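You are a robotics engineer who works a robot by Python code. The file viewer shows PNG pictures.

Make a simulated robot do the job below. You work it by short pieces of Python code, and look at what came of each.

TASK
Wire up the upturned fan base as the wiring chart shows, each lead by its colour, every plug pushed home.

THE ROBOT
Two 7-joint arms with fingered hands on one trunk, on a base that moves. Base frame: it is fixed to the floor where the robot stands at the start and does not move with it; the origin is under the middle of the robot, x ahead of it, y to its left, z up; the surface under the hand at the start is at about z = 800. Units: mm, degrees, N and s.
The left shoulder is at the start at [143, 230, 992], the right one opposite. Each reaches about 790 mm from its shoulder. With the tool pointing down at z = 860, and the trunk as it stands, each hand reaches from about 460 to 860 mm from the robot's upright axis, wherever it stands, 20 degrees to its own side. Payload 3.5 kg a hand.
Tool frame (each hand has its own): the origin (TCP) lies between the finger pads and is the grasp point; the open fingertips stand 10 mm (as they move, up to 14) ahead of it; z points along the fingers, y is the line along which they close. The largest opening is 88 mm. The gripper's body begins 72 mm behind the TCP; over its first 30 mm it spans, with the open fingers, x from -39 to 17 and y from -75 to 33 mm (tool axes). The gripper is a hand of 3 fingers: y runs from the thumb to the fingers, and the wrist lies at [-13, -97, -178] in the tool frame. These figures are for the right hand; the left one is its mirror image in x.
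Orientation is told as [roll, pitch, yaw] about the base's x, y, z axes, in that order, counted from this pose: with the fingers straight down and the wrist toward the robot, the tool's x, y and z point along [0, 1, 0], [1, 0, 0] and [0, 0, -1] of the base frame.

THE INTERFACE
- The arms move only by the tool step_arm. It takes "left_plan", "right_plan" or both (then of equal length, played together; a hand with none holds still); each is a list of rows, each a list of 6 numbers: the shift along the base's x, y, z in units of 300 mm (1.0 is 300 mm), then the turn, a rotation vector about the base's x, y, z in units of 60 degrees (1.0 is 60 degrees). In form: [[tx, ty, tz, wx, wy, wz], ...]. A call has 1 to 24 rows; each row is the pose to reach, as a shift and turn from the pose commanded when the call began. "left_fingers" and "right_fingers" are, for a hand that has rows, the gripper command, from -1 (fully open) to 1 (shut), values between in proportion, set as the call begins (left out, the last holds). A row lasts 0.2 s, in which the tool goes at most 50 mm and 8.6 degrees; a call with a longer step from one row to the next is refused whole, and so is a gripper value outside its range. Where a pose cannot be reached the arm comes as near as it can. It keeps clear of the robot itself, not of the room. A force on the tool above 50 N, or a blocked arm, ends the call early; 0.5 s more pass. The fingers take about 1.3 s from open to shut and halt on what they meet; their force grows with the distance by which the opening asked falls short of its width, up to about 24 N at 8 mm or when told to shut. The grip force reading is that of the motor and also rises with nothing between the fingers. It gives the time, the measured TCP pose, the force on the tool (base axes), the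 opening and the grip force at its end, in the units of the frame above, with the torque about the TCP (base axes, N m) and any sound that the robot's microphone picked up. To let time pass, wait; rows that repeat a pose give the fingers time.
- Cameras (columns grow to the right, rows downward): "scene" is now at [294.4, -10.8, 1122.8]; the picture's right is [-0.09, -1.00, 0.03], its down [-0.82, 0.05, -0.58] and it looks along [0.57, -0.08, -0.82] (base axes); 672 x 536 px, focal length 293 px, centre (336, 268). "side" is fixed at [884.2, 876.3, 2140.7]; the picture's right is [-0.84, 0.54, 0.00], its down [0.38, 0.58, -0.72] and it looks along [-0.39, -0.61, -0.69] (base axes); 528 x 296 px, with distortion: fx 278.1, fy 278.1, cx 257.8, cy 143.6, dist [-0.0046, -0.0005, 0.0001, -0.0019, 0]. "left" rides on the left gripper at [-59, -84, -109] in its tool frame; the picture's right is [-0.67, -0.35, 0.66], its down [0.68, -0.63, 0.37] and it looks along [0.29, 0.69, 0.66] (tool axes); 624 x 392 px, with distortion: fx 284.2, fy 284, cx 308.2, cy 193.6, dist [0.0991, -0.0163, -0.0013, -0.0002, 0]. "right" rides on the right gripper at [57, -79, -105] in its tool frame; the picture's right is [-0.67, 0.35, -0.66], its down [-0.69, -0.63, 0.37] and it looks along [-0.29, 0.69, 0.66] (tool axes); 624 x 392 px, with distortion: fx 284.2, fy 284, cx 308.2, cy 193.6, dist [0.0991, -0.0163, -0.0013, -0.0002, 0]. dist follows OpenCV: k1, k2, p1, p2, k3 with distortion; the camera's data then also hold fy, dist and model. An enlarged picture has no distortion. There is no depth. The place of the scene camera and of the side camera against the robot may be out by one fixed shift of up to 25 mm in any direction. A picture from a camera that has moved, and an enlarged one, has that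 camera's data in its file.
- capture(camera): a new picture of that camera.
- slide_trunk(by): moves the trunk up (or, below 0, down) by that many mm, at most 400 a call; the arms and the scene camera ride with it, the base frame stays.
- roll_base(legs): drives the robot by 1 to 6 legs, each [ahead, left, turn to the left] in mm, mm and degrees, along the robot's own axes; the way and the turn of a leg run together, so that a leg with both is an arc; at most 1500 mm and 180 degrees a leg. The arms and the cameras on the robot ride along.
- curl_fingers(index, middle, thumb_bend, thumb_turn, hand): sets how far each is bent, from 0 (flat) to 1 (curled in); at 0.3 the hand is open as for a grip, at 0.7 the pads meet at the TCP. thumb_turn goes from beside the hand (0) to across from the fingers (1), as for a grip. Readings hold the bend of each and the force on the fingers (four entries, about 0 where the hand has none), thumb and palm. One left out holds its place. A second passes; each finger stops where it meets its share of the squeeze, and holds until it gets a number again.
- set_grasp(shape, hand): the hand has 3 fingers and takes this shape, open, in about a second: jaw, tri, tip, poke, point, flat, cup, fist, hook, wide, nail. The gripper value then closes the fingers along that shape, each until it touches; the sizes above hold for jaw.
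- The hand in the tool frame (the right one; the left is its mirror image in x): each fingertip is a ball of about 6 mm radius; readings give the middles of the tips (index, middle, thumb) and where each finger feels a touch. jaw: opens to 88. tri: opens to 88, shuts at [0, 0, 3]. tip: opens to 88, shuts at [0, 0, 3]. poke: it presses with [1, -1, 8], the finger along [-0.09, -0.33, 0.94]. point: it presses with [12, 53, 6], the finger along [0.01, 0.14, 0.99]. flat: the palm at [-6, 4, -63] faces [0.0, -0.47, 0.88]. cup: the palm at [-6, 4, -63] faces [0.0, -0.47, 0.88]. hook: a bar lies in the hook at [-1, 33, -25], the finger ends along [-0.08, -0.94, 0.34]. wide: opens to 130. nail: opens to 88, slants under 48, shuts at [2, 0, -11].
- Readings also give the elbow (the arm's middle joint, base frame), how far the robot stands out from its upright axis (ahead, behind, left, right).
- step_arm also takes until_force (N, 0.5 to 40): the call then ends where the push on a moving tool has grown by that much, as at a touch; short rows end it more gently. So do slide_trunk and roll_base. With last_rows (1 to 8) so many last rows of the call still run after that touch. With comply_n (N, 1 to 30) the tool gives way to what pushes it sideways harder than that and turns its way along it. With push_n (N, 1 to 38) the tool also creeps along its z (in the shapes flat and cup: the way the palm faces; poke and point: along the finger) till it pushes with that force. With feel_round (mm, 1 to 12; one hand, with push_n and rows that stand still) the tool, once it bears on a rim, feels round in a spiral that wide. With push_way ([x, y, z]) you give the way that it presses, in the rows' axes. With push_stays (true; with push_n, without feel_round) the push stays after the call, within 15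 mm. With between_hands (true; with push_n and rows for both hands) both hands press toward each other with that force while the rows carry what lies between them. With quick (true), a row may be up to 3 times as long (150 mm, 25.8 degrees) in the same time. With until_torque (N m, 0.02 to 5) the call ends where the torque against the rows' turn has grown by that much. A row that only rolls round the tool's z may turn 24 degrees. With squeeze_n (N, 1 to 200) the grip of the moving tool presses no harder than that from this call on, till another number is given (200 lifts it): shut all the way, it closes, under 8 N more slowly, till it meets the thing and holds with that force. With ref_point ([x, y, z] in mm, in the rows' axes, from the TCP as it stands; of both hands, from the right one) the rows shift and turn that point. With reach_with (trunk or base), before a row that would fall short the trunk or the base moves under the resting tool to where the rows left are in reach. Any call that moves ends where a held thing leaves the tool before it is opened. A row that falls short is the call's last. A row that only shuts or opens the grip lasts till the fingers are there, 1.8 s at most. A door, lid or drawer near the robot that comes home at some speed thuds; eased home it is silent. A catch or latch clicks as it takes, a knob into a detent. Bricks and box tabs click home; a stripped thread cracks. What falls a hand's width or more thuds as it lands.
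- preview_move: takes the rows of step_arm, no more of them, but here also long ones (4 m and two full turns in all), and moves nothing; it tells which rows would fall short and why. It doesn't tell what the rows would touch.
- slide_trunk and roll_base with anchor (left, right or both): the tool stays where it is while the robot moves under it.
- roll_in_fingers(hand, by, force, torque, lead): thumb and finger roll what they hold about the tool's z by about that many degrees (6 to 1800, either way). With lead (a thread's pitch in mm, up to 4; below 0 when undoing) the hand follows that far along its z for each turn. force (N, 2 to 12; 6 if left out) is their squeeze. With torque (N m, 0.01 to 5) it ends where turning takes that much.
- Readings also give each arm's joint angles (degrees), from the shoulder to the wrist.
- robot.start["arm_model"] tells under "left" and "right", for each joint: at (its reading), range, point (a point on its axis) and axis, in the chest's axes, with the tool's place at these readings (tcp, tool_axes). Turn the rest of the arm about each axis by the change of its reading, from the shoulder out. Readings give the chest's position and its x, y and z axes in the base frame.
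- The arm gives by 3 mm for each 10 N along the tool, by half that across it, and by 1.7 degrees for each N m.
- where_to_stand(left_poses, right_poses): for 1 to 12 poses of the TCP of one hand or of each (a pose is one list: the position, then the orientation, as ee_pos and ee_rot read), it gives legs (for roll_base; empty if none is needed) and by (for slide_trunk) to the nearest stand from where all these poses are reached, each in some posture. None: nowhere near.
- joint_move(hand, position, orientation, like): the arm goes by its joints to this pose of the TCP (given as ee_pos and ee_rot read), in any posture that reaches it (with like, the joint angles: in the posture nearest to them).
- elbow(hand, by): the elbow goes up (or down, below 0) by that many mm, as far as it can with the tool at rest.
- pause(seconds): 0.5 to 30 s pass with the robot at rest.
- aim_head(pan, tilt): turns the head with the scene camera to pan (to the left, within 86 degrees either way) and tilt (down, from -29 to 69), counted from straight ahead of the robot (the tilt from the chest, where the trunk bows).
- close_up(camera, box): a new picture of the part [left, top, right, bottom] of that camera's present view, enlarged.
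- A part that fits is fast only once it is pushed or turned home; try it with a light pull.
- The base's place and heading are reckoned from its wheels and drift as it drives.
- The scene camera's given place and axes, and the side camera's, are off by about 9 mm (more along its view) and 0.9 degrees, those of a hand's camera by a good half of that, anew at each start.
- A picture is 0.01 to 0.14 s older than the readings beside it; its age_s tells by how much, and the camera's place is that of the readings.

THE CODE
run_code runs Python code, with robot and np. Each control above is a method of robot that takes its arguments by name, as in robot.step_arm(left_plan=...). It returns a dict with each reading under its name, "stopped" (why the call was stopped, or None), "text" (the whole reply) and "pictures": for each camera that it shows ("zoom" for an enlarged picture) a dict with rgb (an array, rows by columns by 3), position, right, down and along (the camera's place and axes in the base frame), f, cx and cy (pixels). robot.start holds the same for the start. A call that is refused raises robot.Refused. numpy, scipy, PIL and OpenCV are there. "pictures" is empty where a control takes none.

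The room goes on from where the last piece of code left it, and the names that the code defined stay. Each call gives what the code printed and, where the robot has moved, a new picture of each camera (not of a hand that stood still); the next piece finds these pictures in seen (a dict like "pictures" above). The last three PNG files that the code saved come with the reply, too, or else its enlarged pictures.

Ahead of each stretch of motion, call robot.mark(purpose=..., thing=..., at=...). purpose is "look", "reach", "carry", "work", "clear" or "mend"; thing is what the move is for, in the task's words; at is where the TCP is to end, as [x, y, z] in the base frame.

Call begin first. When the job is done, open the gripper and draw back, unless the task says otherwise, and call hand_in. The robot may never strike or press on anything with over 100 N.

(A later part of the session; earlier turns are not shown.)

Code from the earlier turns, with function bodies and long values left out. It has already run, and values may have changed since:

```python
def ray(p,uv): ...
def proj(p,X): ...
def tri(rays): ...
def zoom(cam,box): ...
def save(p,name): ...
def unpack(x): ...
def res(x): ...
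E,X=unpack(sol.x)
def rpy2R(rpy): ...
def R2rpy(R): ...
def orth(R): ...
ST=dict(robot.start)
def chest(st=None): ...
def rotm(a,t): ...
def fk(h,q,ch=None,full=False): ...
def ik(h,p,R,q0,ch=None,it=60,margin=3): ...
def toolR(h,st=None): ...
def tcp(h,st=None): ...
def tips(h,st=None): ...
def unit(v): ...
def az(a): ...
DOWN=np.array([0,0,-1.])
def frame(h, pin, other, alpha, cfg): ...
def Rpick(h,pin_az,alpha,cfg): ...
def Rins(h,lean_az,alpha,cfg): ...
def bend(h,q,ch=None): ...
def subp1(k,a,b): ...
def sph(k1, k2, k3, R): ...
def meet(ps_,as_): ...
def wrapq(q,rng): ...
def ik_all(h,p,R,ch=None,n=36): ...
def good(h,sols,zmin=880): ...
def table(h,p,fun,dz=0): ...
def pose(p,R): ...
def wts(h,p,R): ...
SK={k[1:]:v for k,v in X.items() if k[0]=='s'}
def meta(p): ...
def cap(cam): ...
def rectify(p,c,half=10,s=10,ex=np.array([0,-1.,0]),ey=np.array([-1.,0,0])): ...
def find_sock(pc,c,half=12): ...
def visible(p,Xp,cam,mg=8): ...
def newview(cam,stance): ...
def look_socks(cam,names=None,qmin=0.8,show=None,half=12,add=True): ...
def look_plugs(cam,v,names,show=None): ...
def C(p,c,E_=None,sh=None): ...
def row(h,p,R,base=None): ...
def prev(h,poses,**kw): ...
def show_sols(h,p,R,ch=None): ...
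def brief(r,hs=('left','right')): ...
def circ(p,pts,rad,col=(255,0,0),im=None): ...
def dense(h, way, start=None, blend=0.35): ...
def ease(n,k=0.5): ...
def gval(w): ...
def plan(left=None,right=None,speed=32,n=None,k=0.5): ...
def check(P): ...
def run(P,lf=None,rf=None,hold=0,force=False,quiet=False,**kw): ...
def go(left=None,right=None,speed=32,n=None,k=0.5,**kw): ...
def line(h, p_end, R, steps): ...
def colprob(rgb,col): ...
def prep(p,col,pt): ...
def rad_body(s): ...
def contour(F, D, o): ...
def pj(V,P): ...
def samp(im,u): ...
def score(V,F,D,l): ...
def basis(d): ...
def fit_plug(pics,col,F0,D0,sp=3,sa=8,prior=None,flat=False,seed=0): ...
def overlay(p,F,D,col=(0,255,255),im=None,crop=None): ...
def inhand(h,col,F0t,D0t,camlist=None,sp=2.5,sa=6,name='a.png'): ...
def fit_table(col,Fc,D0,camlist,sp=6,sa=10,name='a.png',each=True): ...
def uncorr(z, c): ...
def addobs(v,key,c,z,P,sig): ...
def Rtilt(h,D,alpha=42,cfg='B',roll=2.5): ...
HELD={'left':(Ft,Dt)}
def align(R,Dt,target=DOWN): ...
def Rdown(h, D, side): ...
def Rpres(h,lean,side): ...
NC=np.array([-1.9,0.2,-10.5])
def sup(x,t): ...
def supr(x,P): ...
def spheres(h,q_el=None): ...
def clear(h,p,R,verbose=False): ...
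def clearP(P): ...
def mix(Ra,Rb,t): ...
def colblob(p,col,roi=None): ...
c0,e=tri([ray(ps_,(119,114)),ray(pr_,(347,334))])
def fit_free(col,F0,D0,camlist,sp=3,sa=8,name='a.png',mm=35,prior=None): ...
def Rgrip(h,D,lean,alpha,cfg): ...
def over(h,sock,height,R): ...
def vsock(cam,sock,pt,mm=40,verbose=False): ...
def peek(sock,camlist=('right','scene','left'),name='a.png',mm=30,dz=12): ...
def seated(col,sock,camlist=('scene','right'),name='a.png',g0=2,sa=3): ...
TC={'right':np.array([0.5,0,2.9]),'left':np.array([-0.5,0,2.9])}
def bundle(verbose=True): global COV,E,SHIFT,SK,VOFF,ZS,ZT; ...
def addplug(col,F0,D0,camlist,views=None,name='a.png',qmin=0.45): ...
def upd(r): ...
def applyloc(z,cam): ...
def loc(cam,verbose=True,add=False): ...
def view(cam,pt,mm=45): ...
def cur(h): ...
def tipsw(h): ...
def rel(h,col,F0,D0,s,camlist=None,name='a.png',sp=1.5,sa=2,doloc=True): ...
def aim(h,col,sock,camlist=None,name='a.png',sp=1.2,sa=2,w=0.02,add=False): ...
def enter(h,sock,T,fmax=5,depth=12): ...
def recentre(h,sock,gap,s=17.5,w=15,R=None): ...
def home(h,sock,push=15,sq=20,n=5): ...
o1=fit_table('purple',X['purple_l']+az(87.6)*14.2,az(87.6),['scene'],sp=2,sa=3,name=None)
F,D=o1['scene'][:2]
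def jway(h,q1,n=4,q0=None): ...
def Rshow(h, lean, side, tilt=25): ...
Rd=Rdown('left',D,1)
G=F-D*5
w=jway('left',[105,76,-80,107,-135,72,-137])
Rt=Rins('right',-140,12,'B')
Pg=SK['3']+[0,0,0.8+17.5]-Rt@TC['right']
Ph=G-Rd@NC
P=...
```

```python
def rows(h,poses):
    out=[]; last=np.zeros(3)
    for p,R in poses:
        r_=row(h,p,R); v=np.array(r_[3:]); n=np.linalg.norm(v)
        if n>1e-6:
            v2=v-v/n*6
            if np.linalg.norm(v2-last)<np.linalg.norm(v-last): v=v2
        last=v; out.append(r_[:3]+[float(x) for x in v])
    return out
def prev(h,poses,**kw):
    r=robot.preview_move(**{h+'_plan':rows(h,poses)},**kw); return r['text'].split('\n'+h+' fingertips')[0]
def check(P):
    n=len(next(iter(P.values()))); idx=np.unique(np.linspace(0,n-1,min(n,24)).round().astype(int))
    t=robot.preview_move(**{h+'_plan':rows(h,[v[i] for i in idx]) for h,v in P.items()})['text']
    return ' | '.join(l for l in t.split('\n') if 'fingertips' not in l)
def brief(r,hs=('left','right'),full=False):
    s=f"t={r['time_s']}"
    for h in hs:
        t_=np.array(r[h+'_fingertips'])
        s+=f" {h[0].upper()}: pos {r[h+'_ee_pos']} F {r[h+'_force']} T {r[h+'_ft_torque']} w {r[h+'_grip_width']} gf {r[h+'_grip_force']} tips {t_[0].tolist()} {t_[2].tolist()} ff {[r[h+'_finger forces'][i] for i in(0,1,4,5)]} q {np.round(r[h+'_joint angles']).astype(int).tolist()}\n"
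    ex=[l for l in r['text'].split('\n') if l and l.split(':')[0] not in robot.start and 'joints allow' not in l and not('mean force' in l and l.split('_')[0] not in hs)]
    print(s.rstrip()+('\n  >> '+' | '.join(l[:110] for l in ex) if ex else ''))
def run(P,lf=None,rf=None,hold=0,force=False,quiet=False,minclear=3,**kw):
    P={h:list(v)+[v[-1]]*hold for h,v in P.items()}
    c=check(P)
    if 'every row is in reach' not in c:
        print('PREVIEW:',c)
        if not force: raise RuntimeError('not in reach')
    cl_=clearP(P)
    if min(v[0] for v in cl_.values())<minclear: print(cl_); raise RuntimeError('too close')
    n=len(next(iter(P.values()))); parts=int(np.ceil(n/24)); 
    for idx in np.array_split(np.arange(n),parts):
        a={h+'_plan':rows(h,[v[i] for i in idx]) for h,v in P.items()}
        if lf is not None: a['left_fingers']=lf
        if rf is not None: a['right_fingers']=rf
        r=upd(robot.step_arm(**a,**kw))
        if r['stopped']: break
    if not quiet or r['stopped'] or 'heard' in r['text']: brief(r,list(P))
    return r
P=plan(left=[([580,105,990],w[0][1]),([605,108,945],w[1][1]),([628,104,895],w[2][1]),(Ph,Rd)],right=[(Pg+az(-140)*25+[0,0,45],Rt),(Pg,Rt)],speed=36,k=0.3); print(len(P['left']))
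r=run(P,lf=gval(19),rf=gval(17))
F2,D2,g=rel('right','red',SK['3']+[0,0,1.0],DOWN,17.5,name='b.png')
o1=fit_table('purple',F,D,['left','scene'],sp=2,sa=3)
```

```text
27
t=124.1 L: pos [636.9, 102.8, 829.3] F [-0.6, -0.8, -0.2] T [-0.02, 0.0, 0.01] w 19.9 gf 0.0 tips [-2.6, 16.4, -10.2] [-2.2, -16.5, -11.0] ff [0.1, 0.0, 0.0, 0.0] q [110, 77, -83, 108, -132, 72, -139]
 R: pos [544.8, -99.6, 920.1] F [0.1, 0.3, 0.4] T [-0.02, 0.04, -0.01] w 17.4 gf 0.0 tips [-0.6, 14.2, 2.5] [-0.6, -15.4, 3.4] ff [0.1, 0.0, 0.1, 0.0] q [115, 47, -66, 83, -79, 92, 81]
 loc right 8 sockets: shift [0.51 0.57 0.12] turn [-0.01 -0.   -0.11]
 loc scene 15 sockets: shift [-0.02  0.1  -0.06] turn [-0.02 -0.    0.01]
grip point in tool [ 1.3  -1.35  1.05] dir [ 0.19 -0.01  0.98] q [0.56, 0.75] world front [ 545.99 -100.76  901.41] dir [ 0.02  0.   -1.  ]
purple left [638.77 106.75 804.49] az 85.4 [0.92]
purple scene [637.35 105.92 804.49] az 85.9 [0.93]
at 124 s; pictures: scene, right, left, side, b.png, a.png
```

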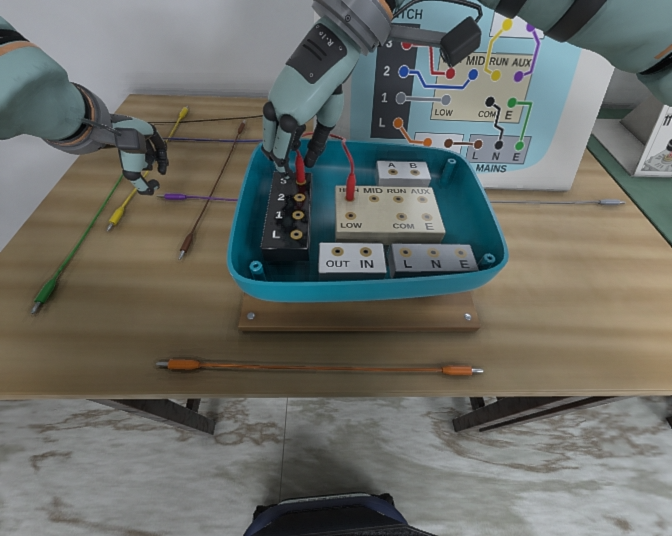

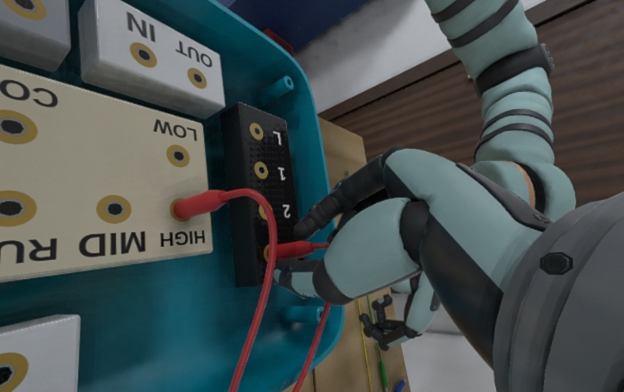

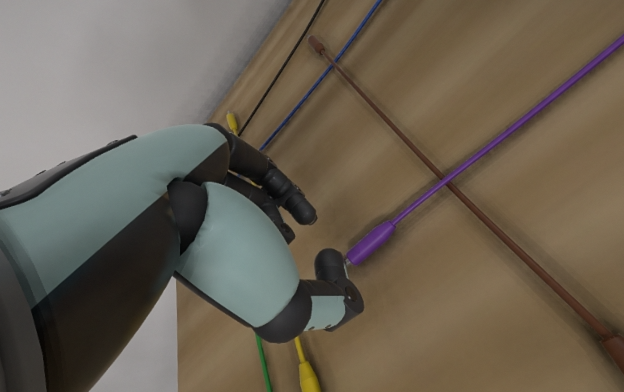

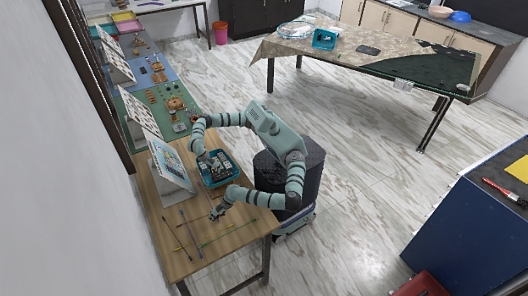

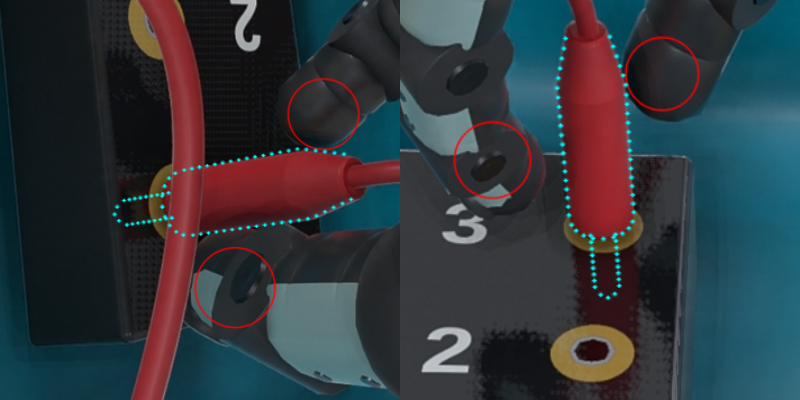

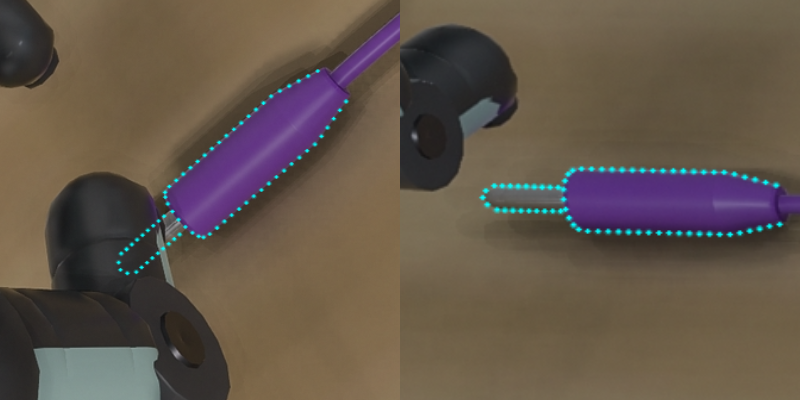

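```python
def centre(h,g,Dw,along=False,tol=0.6):
    p0,R0_=cur(h); d=R0_@(g-TC[h]); ax=Dw*(d@Dw)
    if not along or np.linalg.norm(ax)<1.2: d=d-ax
    dt=R0_.T@d
    if np.hypot(dt[0],0.5*dt[1])>tol or np.linalg.norm(d)>1.5: return run({h:[(p0+d,R0_)]*2},quiet=True)
def press(h,depth=9,fmax=13,step=1.5):
    p0,R0_=cur(h); r=run({h:[(p0+[0,0,-s],R0_) for s in np.arange(step,depth+6.1,step)]},until_force=fmax); print('moved',tcp(h)-p0); return r
robot.mark(purpose='work',thing='red lead into switch 3',at=[float(v) for v in Pg-[0,0,1]])
centre('right',g,D2)
r=run({'right':[cur('right')]},rf=1,squeeze_n=13)
r=press('right',2,10,1.2); peek('3',('right','scene'))
```

```text
t=126.2 R: pos [545.2, -104.3, 918.8] F [3.0, -3.9, -0.1] T [-0.01, 0.01, -0.02] w 2.2 gf 13.2 tips [6.2, -2.4, 0.2] [-1.7, -2.8, 0.8] ff [0.1, 0.0, 9.0, 0.0] q [115, 47, -66, 83, -79, 92, 81]
  >> right_mean force: [1.07, -0.43, 1.0] | right_touch: [-, -, [-0.3, 0.5, 0.5]]
t=127.3 R: pos [545.7, -105.8, 918.6] F [2.0, -5.6, 0.1] T [-0.01, 0.04, -0.01] w 1.5 gf 13.3 tips [2.9, -2.1, -1.4] [-4.5, -1.5, 0.8] ff [0.4, 0.0, 0.0, 0.1] q [115, 47, -66, 83, -79, 92, 81]
  >> right_touch: [[-2.6, 8.1, -7.8], -, -] | stopped in row 2 (right hand): the held thing left the tool; the commanded pose is now the measured one
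moved [ 0.5 -1.5 -0.2]
at 127 s; pictures: scene, right, side, a.png
```

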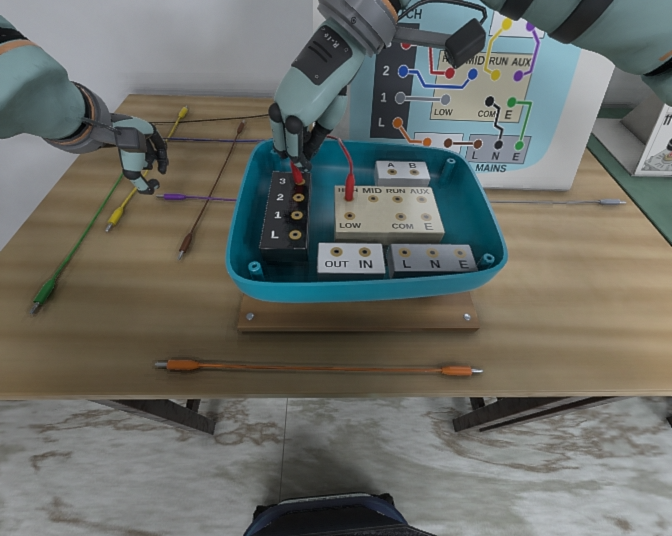

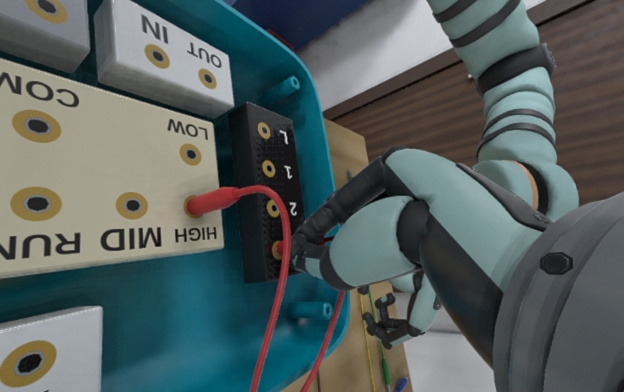

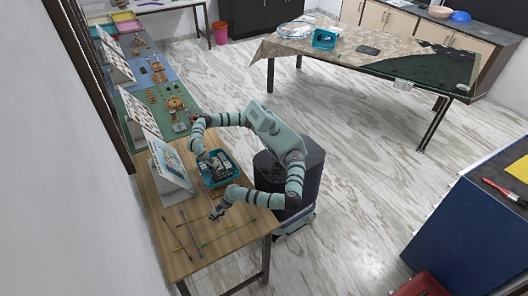

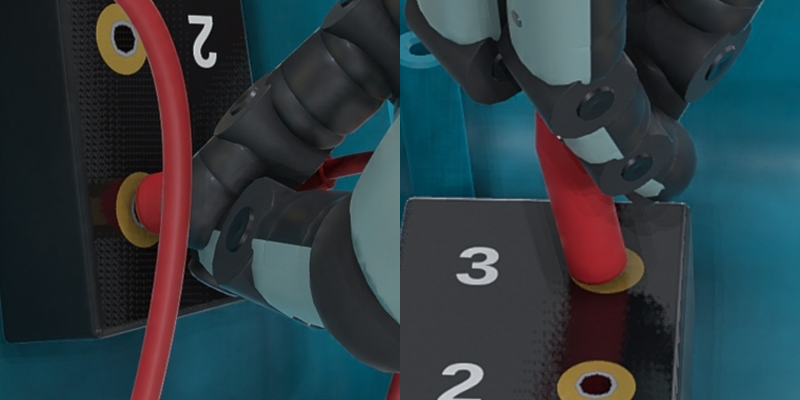

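```python
robot.mark(purpose='mend',thing='red lead into switch 3',at=[float(v) for v in Pg+[0,0,4]])
p0,R0_=cur('right')
r=run({'right':[(p0+[0,0,0],R0_),(p0+[-0.3,0.5,2],R0_),(p0+[-0.5,1,4],R0_),(p0+[-0.5,1,5],R0_)]},rf=gval(16))
F2,D2,g=rel('right','red',SK['3']+[0,0,1.5],DOWN,22,name='b.png'); print(F2-SK['3'])
```

```text
t=129.6 R: pos [545.4, -102.3, 924.1] F [0.3, 0.4, -0.4] T [-0.03, 0.01, 0.02] w 18.0 gf 0.1 tips [0.3, 15.3, 4.2] [-0.1, -14.9, 1.7] ff [0.0, 0.1, 0.1, 0.1] q [115, 47, -66, 83, -79, 92, 81]
 loc right 10 sockets: shift [0.14 0.99 0.23] turn [ 0.03  0.01 -0.04]
 loc scene 14 sockets: shift [ 0.04  0.09 -0.12] turn [-0.01  0.    0.01]
grip point in tool [ 0.2  -0.17  0.85] dir [0.19 0.01 0.98] q [0.61, 0.72] world front [ 545.97 -100.97  901.53] dir [ 0.01  0.02 -1.  ]
[ 0.09 -0.13  1.26]
at 130 s; pictures: scene, right, side, b.png
```

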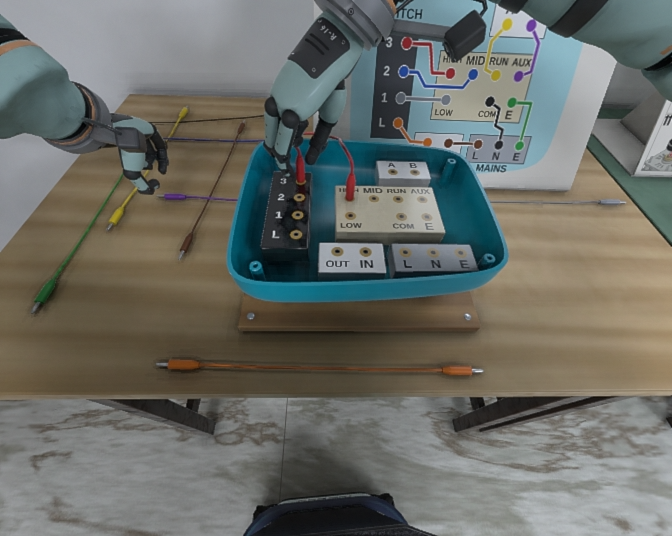

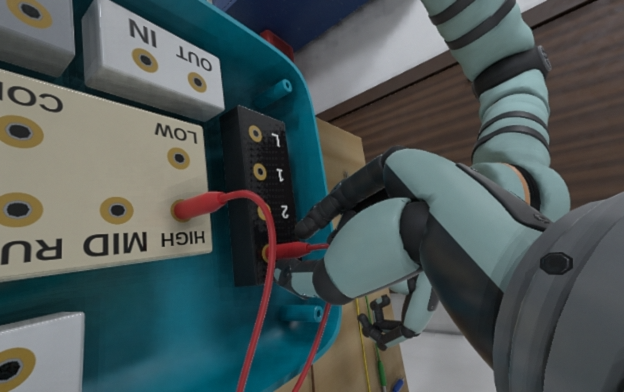

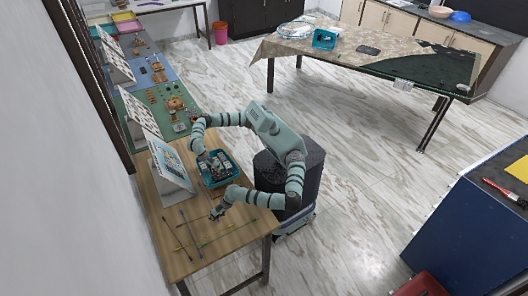

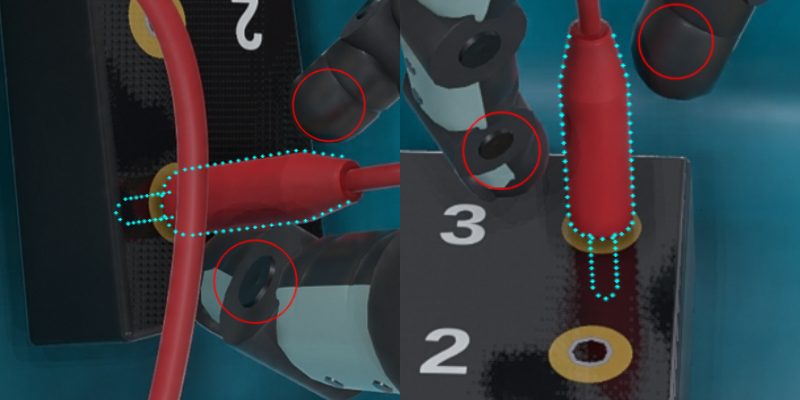

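```python
r=run({'right':[cur('right')]},rf=1,squeeze_n=7.5); peek('3',('right','scene'),name='b.png')
if min(r['right_finger forces'][0],r['right_finger forces'][4])>1.5:
    r=press('right',1,9,1.2); peek('3',('right','scene'))
```

```text
t=131.1 R: pos [545.3, -101.9, 924.0] F [-1.3, 0.6, -0.3] T [0.01, 0.03, -0.03] w 3.2 gf 7.6 tips [1.3, 7.1, 4.2] [0.7, -10.1, 2.5] ff [8.0, 0.0, 6.8, 0.1] q [115, 47, -66, 83, -79, 92, 81]
  >> right_mean force: [-0.44, 0.3, 0.12] | right_touch: [[1.0, 3.9, 4.6], -, [0.3, -4.7, 2.4]]
t=132.5 R: pos [544.2, -103.3, 921.9] F [0.6, 0.4, 7.5] T [0.01, -0.02, -0.04] w 3.5 gf 7.6 tips [1.3, 7.1, 4.2] [-1.0, -8.4, 1.7] ff [8.8, 0.1, 8.1, 0.1] q [115, 47, -66, 83, -79, 92, 81]
  >> right_touch: [[-0.1, 4.9, 3.9], -, [-0.6, -4.2, 2.0]]
moved [-1.1 -1.4 -2.1]
at 132 s; pictures: scene, right, side, b.png, a.png
```

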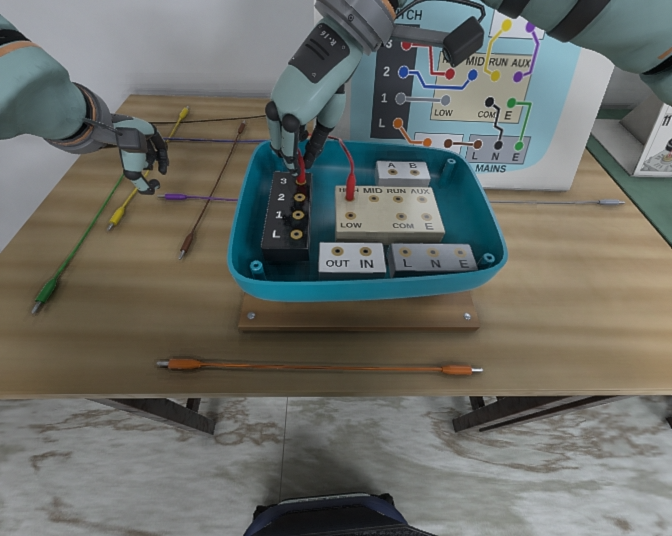

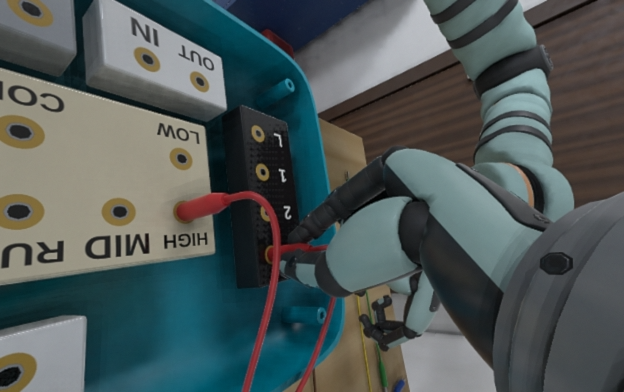

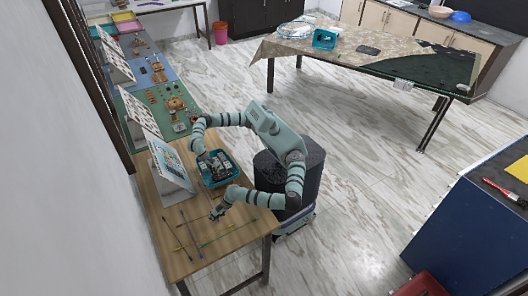

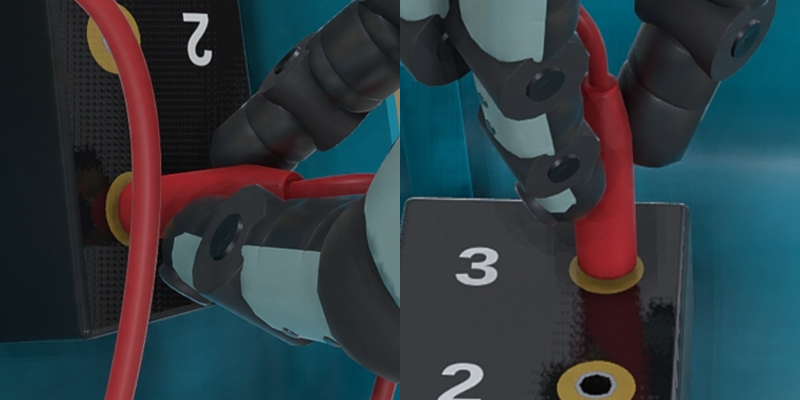

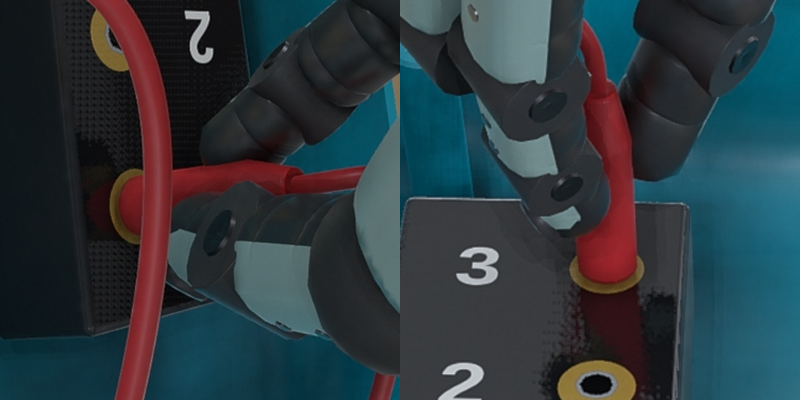

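```python
p0,R0_=cur('right'); r=run({'right':[(p0+[0,0,-s],R0_) for s in(1.2,2.4,3.4)]}); peek('3',('right','scene'),name='b.png')
def release(h,w=18,up=(2,4.5,6)):
    p0,R0_=cur(h); return run({h:[(p0+[0,0,s],R0_) for s in up]},**{h[0]+'f':gval(w)},quiet=True)
robot.mark(purpose='clear',thing='red lead',at=[505,-110,1000])
release('right'); p0,R0_=cur('right')
Rr=Rins('right',-125,24,'B')
robot.mark(purpose='reach',thing='purple lead',at=[float(v) for v in G])
F=(o1['left'][0]*2+o1['scene'][0])/3; D=o1['scene'][1]; G=F-D*6; Rd=Rdown('left',D,1); Pt=G-Rd@NC; Pt[2]=796.5
r=go(right=[(p0+az(-140)*18+[0,0,35],R0_),([500,-120,1010],Rr)],left=[(Pt+[0,0,12],Rd),(Pt,Rd)],n=7,k=1)
loc('right');loc('scene'); seated('red','3',g0=0.5); print(tipsw('left'))
```

```text
t=133.3 R: pos [544.5, -101.8, 919.7] F [-1.2, 1.7, 10.5] T [0.01, 0.03, 0.0] w 3.4 gf 7.3 tips [1.3, 7.1, 4.2] [-1.0, -8.4, 1.7] ff [9.6, 0.0, 7.7, 0.1] q [114, 47, -66, 83, -79, 92, 81]
  >> right_touch: [[0.4, 3.6, 4.2], -, [-0.8, -5.4, 2.2]]
t=136.3 L: pos [637.9, 103.0, 796.2] F [-0.5, -0.1, 0.4] T [-0.01, 0.0, 0.0] w 19.9 gf 0.2 tips [-2.6, 16.4, -10.2] [-2.2, -16.5, -11.0] ff [0.2, 0.1, 0.0, 0.0] q [106, 76, -84, 108, -135, 69, -135]
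 R: pos [501.1, -118.0, 1012.5] F [-0.4, -0.6, 1.1] T [0.02, 0.03, 0.03] w 20.7 gf 0.0 tips [-0.2, 15.2, 3.5] [-0.2, -16.1, 2.1] ff [0.0, 0.0, 0.1, 0.1] q [119, 54, -58, 90, -74, 98, 68]
 loc right 9 sockets: shift [-0.01  0.56  0.03] turn [ 0.01 -0.01  0.05]
 loc scene 15 sockets: shift [-0.03  0.04  0.  ] turn [-0. -0.  0.]
3 front - socket [0.08 0.05 0.27] dir [ 0.01  0.01 -1.  ] tilt 0.6 [0.75, 0.78]
[[654.07  99.21 806.4 ]
 [635.48 109.69 836.1 ]
 [621.28 102.01 807.2 ]]
at 136 s; pictures: scene, right, left, side, b.png, a.png
```

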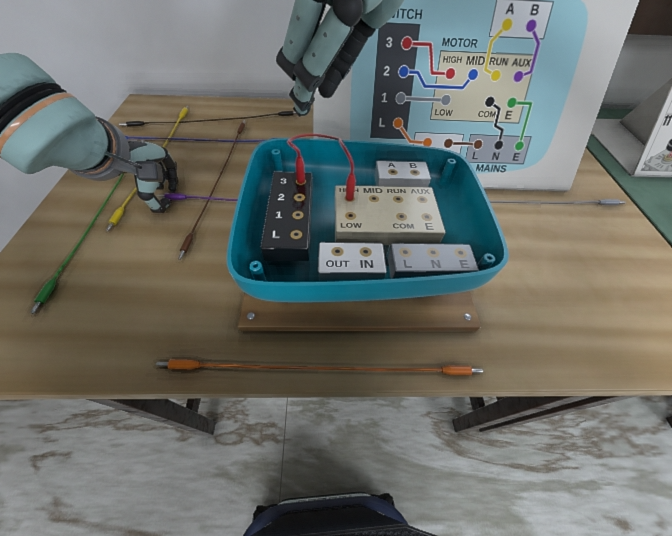

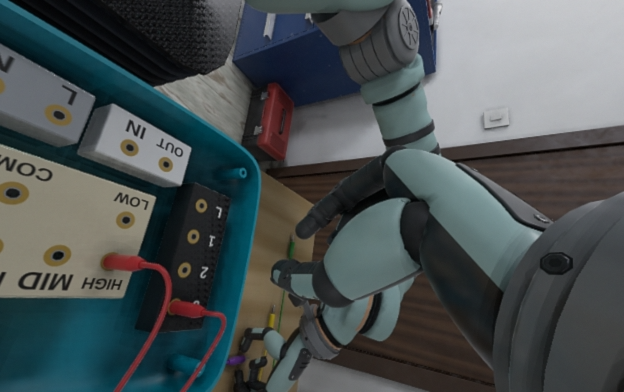

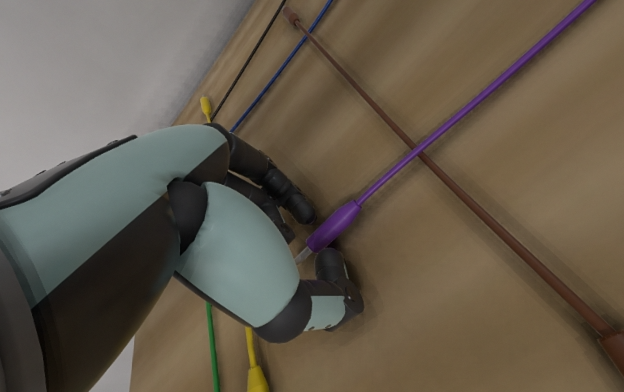

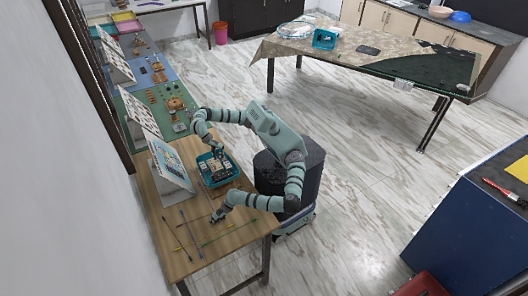

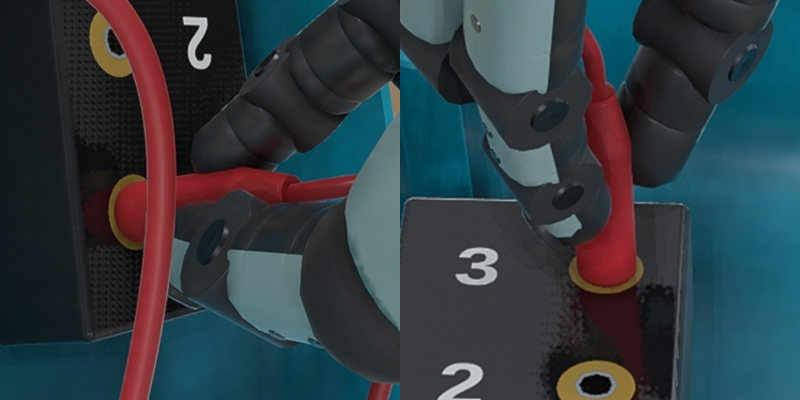

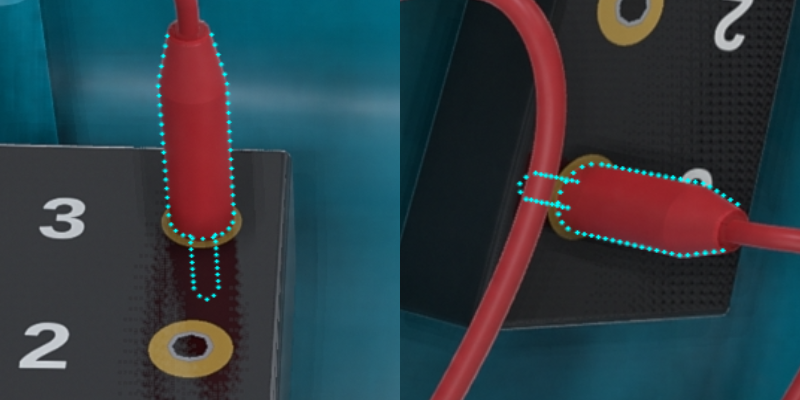

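```python
def nailpick(h,lift=(4,11,20,30,38),side=(0,0)):
    r=run({h:[cur(h)]*2},push_n=4,push_way=[0,0,-1],quiet=True); brief(r,[h])
    r=run({h:[cur(h)]*3},**{h[0]+'f':1},squeeze_n=6,push_n=4,push_way=[0,0,-1])
    p0,R0_=cur(h)
    return run({h:[(p0+[side[0]*s/lift[-1],side[1]*s/lift[-1],s],R0_) for s in lift]},**{h[0]+'f':1},squeeze_n=10)
r=nailpick('left')
Dt=toolR('left').T@D; Ft=np.array([-2.3,-0.8,-9.3])+Dt*6
Ft,Dt=inhand('left','purple',Ft,Dt,name='b.png',sp=1.5,sa=4); print('axis passes',Ft-Dt*6); HELD['left']=(Ft,Dt)
save(zoom('side',[180,140,260,220]),'a.png')
```

```text
t=137.2 L: pos [637.4, 102.7, 793.7] F [-0.4, 0.4, 3.3] T [0.04, 0.02, 0.01] w 19.6 gf 0.0 tips [-1.4, 14.9, -10.6] [-2.1, -16.2, -12.6] ff [1.5, 0.0, 2.1, 0.1] q [106, 75, -84, 108, -136, 68, -135]
  >> left_mean force: [0.16, 0.57, 2.86] | left_touch: [[-5.0, 12.2, -5.0], -, [0.0, -13.1, -5.1]]
t=138.3 L: pos [637.7, 102.8, 793.7] F [0.1, 0.9, 3.1] T [0.01, -0.01, -0.02] w 7.0 gf 6.2 tips [-2.3, 8.1, -11.3] [-1.7, -11.4, -11.8] ff [2.5, 0.0, 2.1, 0.0] q [106, 75, -84, 108, -136, 68, -135]
  >> left_mean force: [1.03, 0.13, 3.68] | left_touch: [[-3.5, 5.1, -7.2], -, [-0.6, -8.1, -8.4]]
t=139.8 L: pos [637.6, 102.4, 832.5] F [0.1, 0.6, -0.7] T [-0.01, -0.01, 0.0] w 3.7 gf 10.0 tips [-4.7, 6.0, -9.6] [-2.0, -8.6, -12.4] ff [7.8, 0.1, 7.4, 0.1] q [110, 77, -83, 108, -132, 72, -139]
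  >> left_touch: [[-3.4, 3.0, -9.3], -, [-1.9, -5.0, -10.9]]
in hand: front [ 4.56  0.81 -6.67] dir [ 1.    0.09 -0.01] alpha 90.6 q [0.77, 0.61] | world tip [641.08 120.69 839.32] dir [0.17 0.99 0.01]
axis passes [-1.41  0.24 -6.61]
at 140 s; pictures: scene, left, side, b.png, a.png
```

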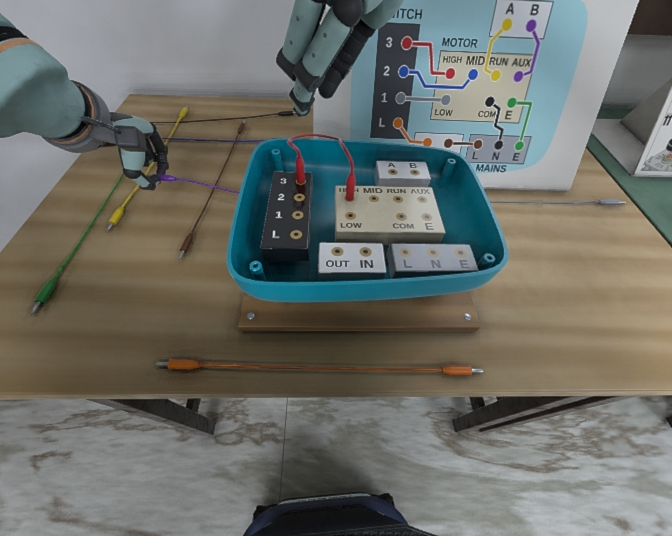

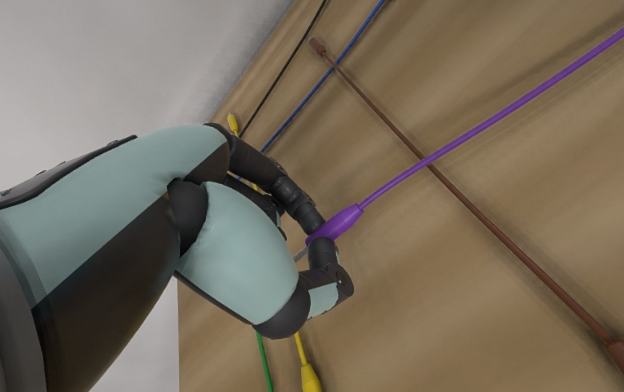

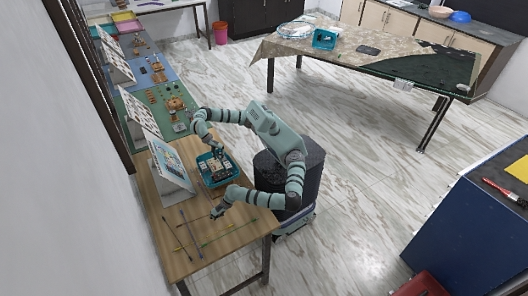

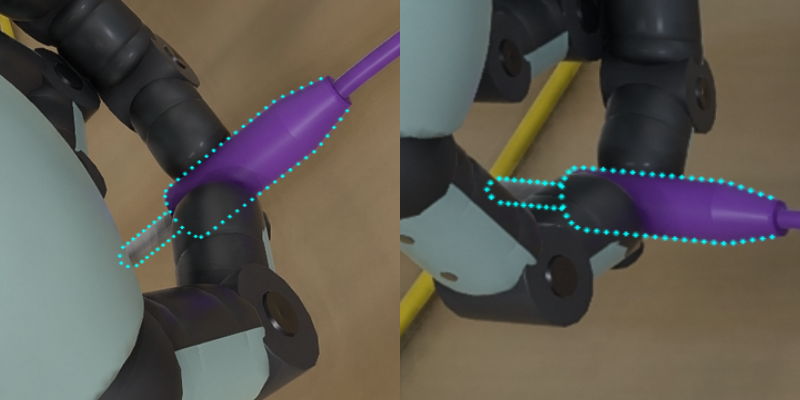

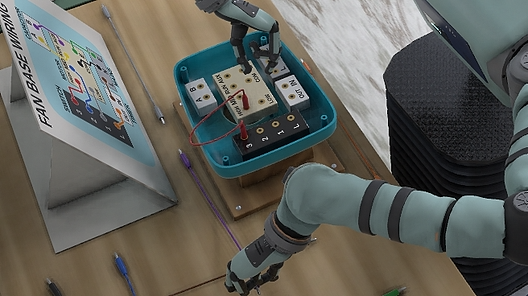

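```python
Rs=Rshow('left',75,1,25)
robot.mark(purpose='carry',thing='purple lead',at=[575,50,1195])
r=go(left=[([642,120,940],Rs),([640,80,1085],Rs),([575,50,1195],Rs)],n=20,k=0.7)
def findhang(col,guess,camlist=('scene','right')):
    # the hanging plug: best vertical plug near the guess
    rs=[]
    for c in camlist:
        p=applyloc(C(cap(c),c),c); u=proj(p,guess)[0]; m=int(70*p['f']/np.linalg.norm(guess-p['position']))
        b=colblob(p,col,[max(0,int(u[0])-m),max(0,int(u[1])-m),int(u[0])+m,int(u[1])+m]); print(' ',c,'expected',u,'found',b)
        if b is not None: rs.append(ray(p,b))
    return tri(rs) if len(rs)>1 else (None,None)
loc('right'); loc('scene')
c0,e=findhang('purple',np.array([560,10,985.])); print(c0,e)
```

```text
PREVIEW: left hand would fall short: row 10, 11 (row 10: joint 7 at its end (1 is at the shoulder); short by 14.0 mm and 7.0 degrees; another posture of the arm reaches the last pose; with reach_with the robot looks for a place from which the rows are in reach)
Traceback (most recent call last):
  File "code89", line 4, in <module>
    r=go(left=[([642,120,940],Rs),([640,80,1085],Rs),([575,50,1195],Rs)],n=20,k=0.7)
  File "code29", line 45, in go
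    def go(left=None,right=None,speed=32,n=None,k=0.5,**kw): return run(plan(left,right,speed,n,k),**kw)
                                                                    ~~~^^^^^^^^^^^^^^^^^^^^^^^^^^^^^^^^^
  File "code83", line 29, in run
    if not force: raise RuntimeError('not in reach')
                  ^^^^^^^^^^^^^^^^^^^^^^^^^^^^^^^^^^
RuntimeError: not in reach
at 140 s; pictures: scene, side
```

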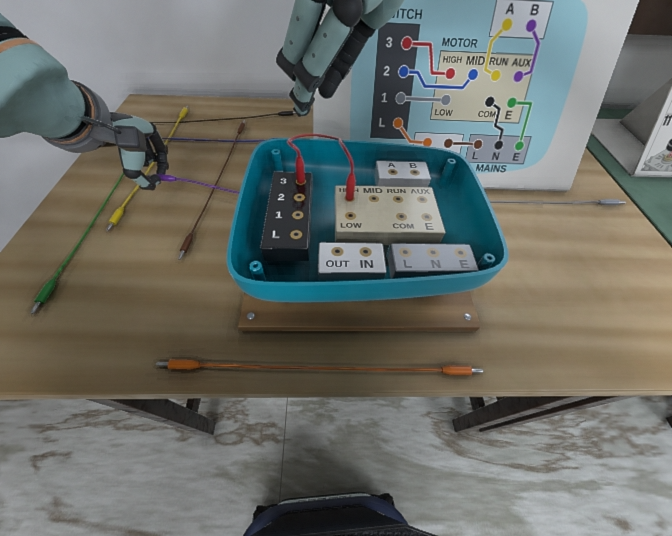

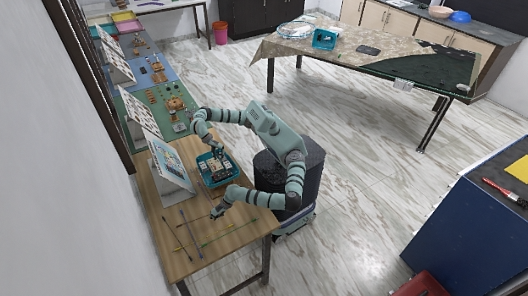

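```python
def chain(h,segs,speed=40):
    out=[]; st=None
    for way in segs:
        at,L=dense(h,way,st); n=max(2,int(L/speed)); out+=[at(u) for u in np.arange(1,n+1)/n]; st=out[-1]
    return out
for lean in(60,75,90,105,120):
    for tilt in(10,25,40):
        Rs=Rshow('left',lean,1,tilt)
        c=check({'left':chain('left',[[([642,120,940],Rs),([640,80,1085],Rs),([575,50,1195],Rs)],[([565,-90,1020],Rs)]])})
        print(lean,tilt,c[:150])
```

```text
60 10 left hand would fall short: row 5, 6, 7, 8, 9, 10, 11, 12, 13, 14, 15, 16 (row 5: joint 7 at its end (1 is at the shoulder); short by 9.0 mm and 7.0 d
60 25 left hand would fall short: row 5, 6, 7, 8, 9, 10, 11, 12, 13, 14, 15, 16 (row 5: joint 7 at its end (1 is at the shoulder); short by 13.0 mm and 9.0 
60 40 left hand would fall short: row 4, 5, 6, 7, 8, 9, 10, 11, 12, 13, 14 (row 4: joint 7 at its end (1 is at the shoulder); short by 11.0 mm and 6.0 degre
75 10 left hand would fall short: row 9 (row 9: joint 7 at its end (1 is at the shoulder); short by 14.0 mm and 8.0 degrees; another posture of the arm reac
75 25 left hand would fall short: row 7, 8 (row 7: joint 7 at its end (1 is at the shoulder); short by 13.0 mm and 7.0 degrees; another posture of the arm r
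75 40 left hand would fall short: row 6 (row 6: joint 7 at its end (1 is at the shoulder); short by 34.0 mm and 6.0 degrees; another posture of the arm reac
90 10 every row is in reach
90 25 every row is in reach
90 40 every row is in reach
105 10 every row is in reach
105 25 every row is in reach
105 40 every row is in reach
120 10 left hand would fall short: row 21, 22 (row 21: joint 5 at its end (1 is at the shoulder); short by 30.0 mm and 0.0 degrees; another posture of the ar
120 25 every row is in reach
120 40 every row is in reach
at 140 s; pictures: scene, side
```

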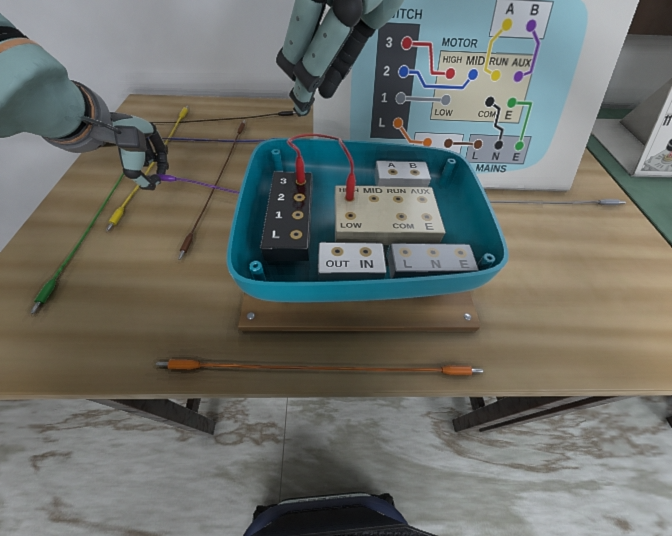

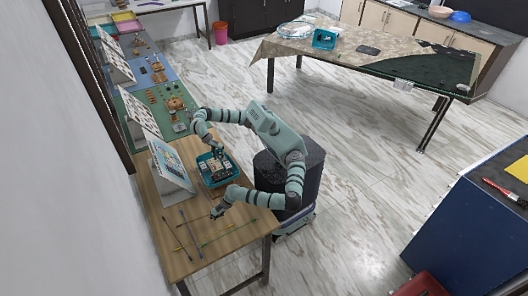

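```python
Rs=Rshow('left',93,1,15)
r=go(left=[([642,120,940],Rs),([640,85,1085],Rs),([560,55,1190],Rs)],n=20,k=0.7)
def findhang(col,guess,camlist=('scene','right')):
    rs=[]
    for c in camlist:
        p=applyloc(C(cap(c),c),c); u=proj(p,guess)[0]; m=int(60*p['f']/np.linalg.norm(guess-p['position']))
        b=colblob(p,col,[max(0,int(u[0])-m),max(0,int(u[1])-m),int(u[0])+m,int(u[1])+m]); print(' ',c,'expected',u,'found',b)
        if b is not None: rs.append(ray(p,b))
    return tri(rs) if len(rs)>1 else (None,None)
loc('right'); loc('scene')
c0,e=findhang('purple',np.array([560,20,985.])); print(c0,e)
```

```text
t=144.5 L: pos [560.5, 55.1, 1188.2] F [0.1, 0.8, 0.4] T [0.04, 0.0, -0.03] w 3.2 gf 10.0 tips [-3.4, 6.2, -10.4] [-3.2, -10.5, -12.0] ff [7.8, 0.0, 8.5, 0.0] q [110, 95, -47, 105, -72, 48, -115]
  >> left_touch: [[-2.2, 2.3, -9.0], -, [-1.9, -6.2, -8.5]]
 loc right 9 sockets: shift [-0.2   0.42 -0.09] turn [0.03 0.   0.08]
 loc scene 15 sockets: shift [-0.03  0.11 -0.01] turn [-0.   -0.01  0.01]
  scene expected [154.78  93.8 ] found [146.34  95.68]
  right expected [342.27 327.1 ] found [342.86 325.02]
[559.49  27.4  983.12] [np.float64(0.54470339605454), np.float64(0.5447033960543979)]
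at 148 s; pictures: scene, left, side, 836_zoom.png, 838_zoom.png, 839_zoom.png
```

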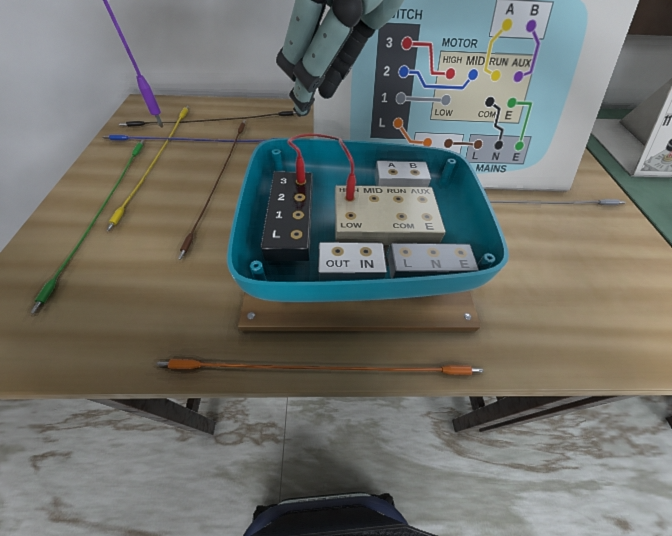

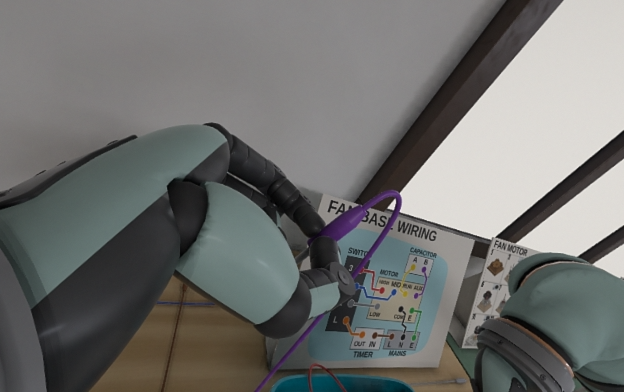

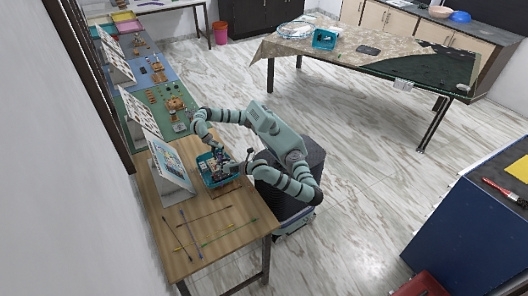

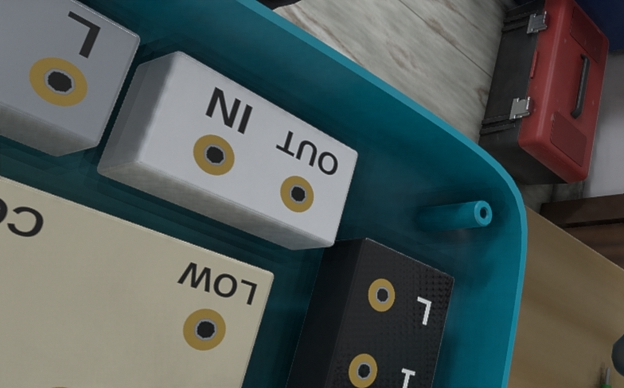

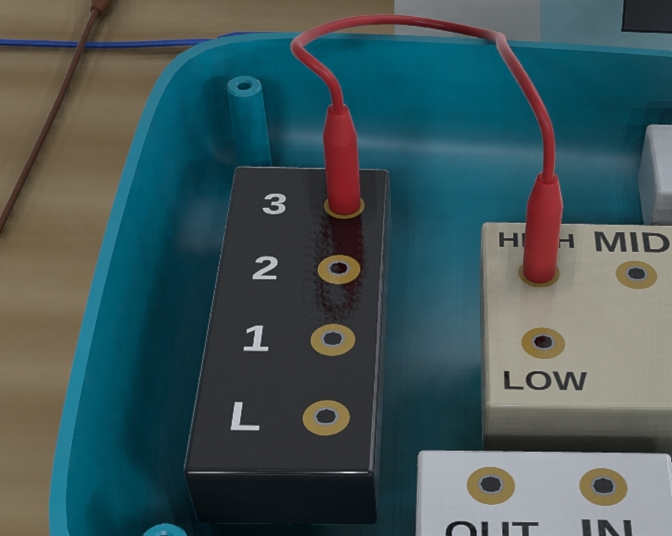

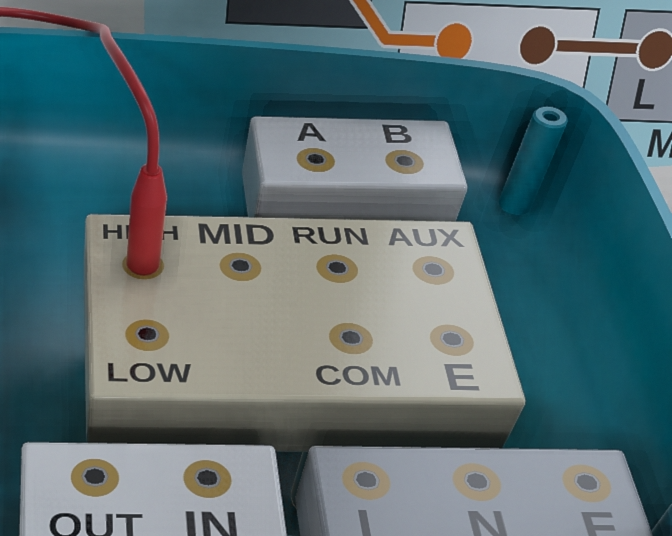

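```python
TC['right']=np.array([0.7,-0.6,2.9])
def reach_plug(h,col,F,D,lean,alpha,s=19.5,cfg='B',back=50,rise=15,w=20,speed=26,via=(),other=None,name='b.png'):
    Rg=Rgrip(h,D,lean,alpha,cfg); Pg=F-D*s-Rg@TC[h]
    robot.mark(purpose='reach',thing=col+' lead',at=[float(v) for v in Pg])
    kw={h:list(via)+[(Pg+az(lean)*back+[0,0,rise],Rg),(Pg,Rg)]}; kw.update(other or {})
    r=run(plan(**kw,speed=speed,k=0.9),**{h[0]+'f':gval(w)})
    return rel(h,col,F,D,s,name=name,sp=2,sa=3)
Fh,Dh=fit_free('purple',c0+DOWN*14,DOWN,['scene','right'],sp=2,sa=6)
F2,D2,g=reach_plug('right','purple',Fh,Dh,-125,24)
```

```text
purple front [559.55  26.45 969.24] dir [ 0.01  0.03 -1.  ] tilt 1.7 [1.08, 1.12]
t=149.6 R: pos [560.9, 23.9, 990.0] F [0.2, -0.8, -0.8] T [0.02, -0.01, 0.01] w 21.1 gf 0.0 tips [-0.2, 15.2, 3.5] [0.2, -16.9, 1.5] ff [0.0, 0.1, 0.1, 0.0] q [126, 25, -65, 54, -77, 97, 59]
  >> left_touch: [[-2.2, 2.2, -8.6], -, [-1.9, -6.2, -9.7]]
 loc right no sockets
 loc scene 15 sockets: shift [-0.05  0.06 -0.04] turn [-0.   -0.    0.01]
grip point in tool [-2.45  0.6   3.22] dir [ 0.41 -0.02  0.91] q [0.9, 1.02] world front [562.69  27.56 968.65] dir [ 0.01  0.02 -1.  ]
at 150 s; pictures: scene, right, side, a.png, b.png
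```

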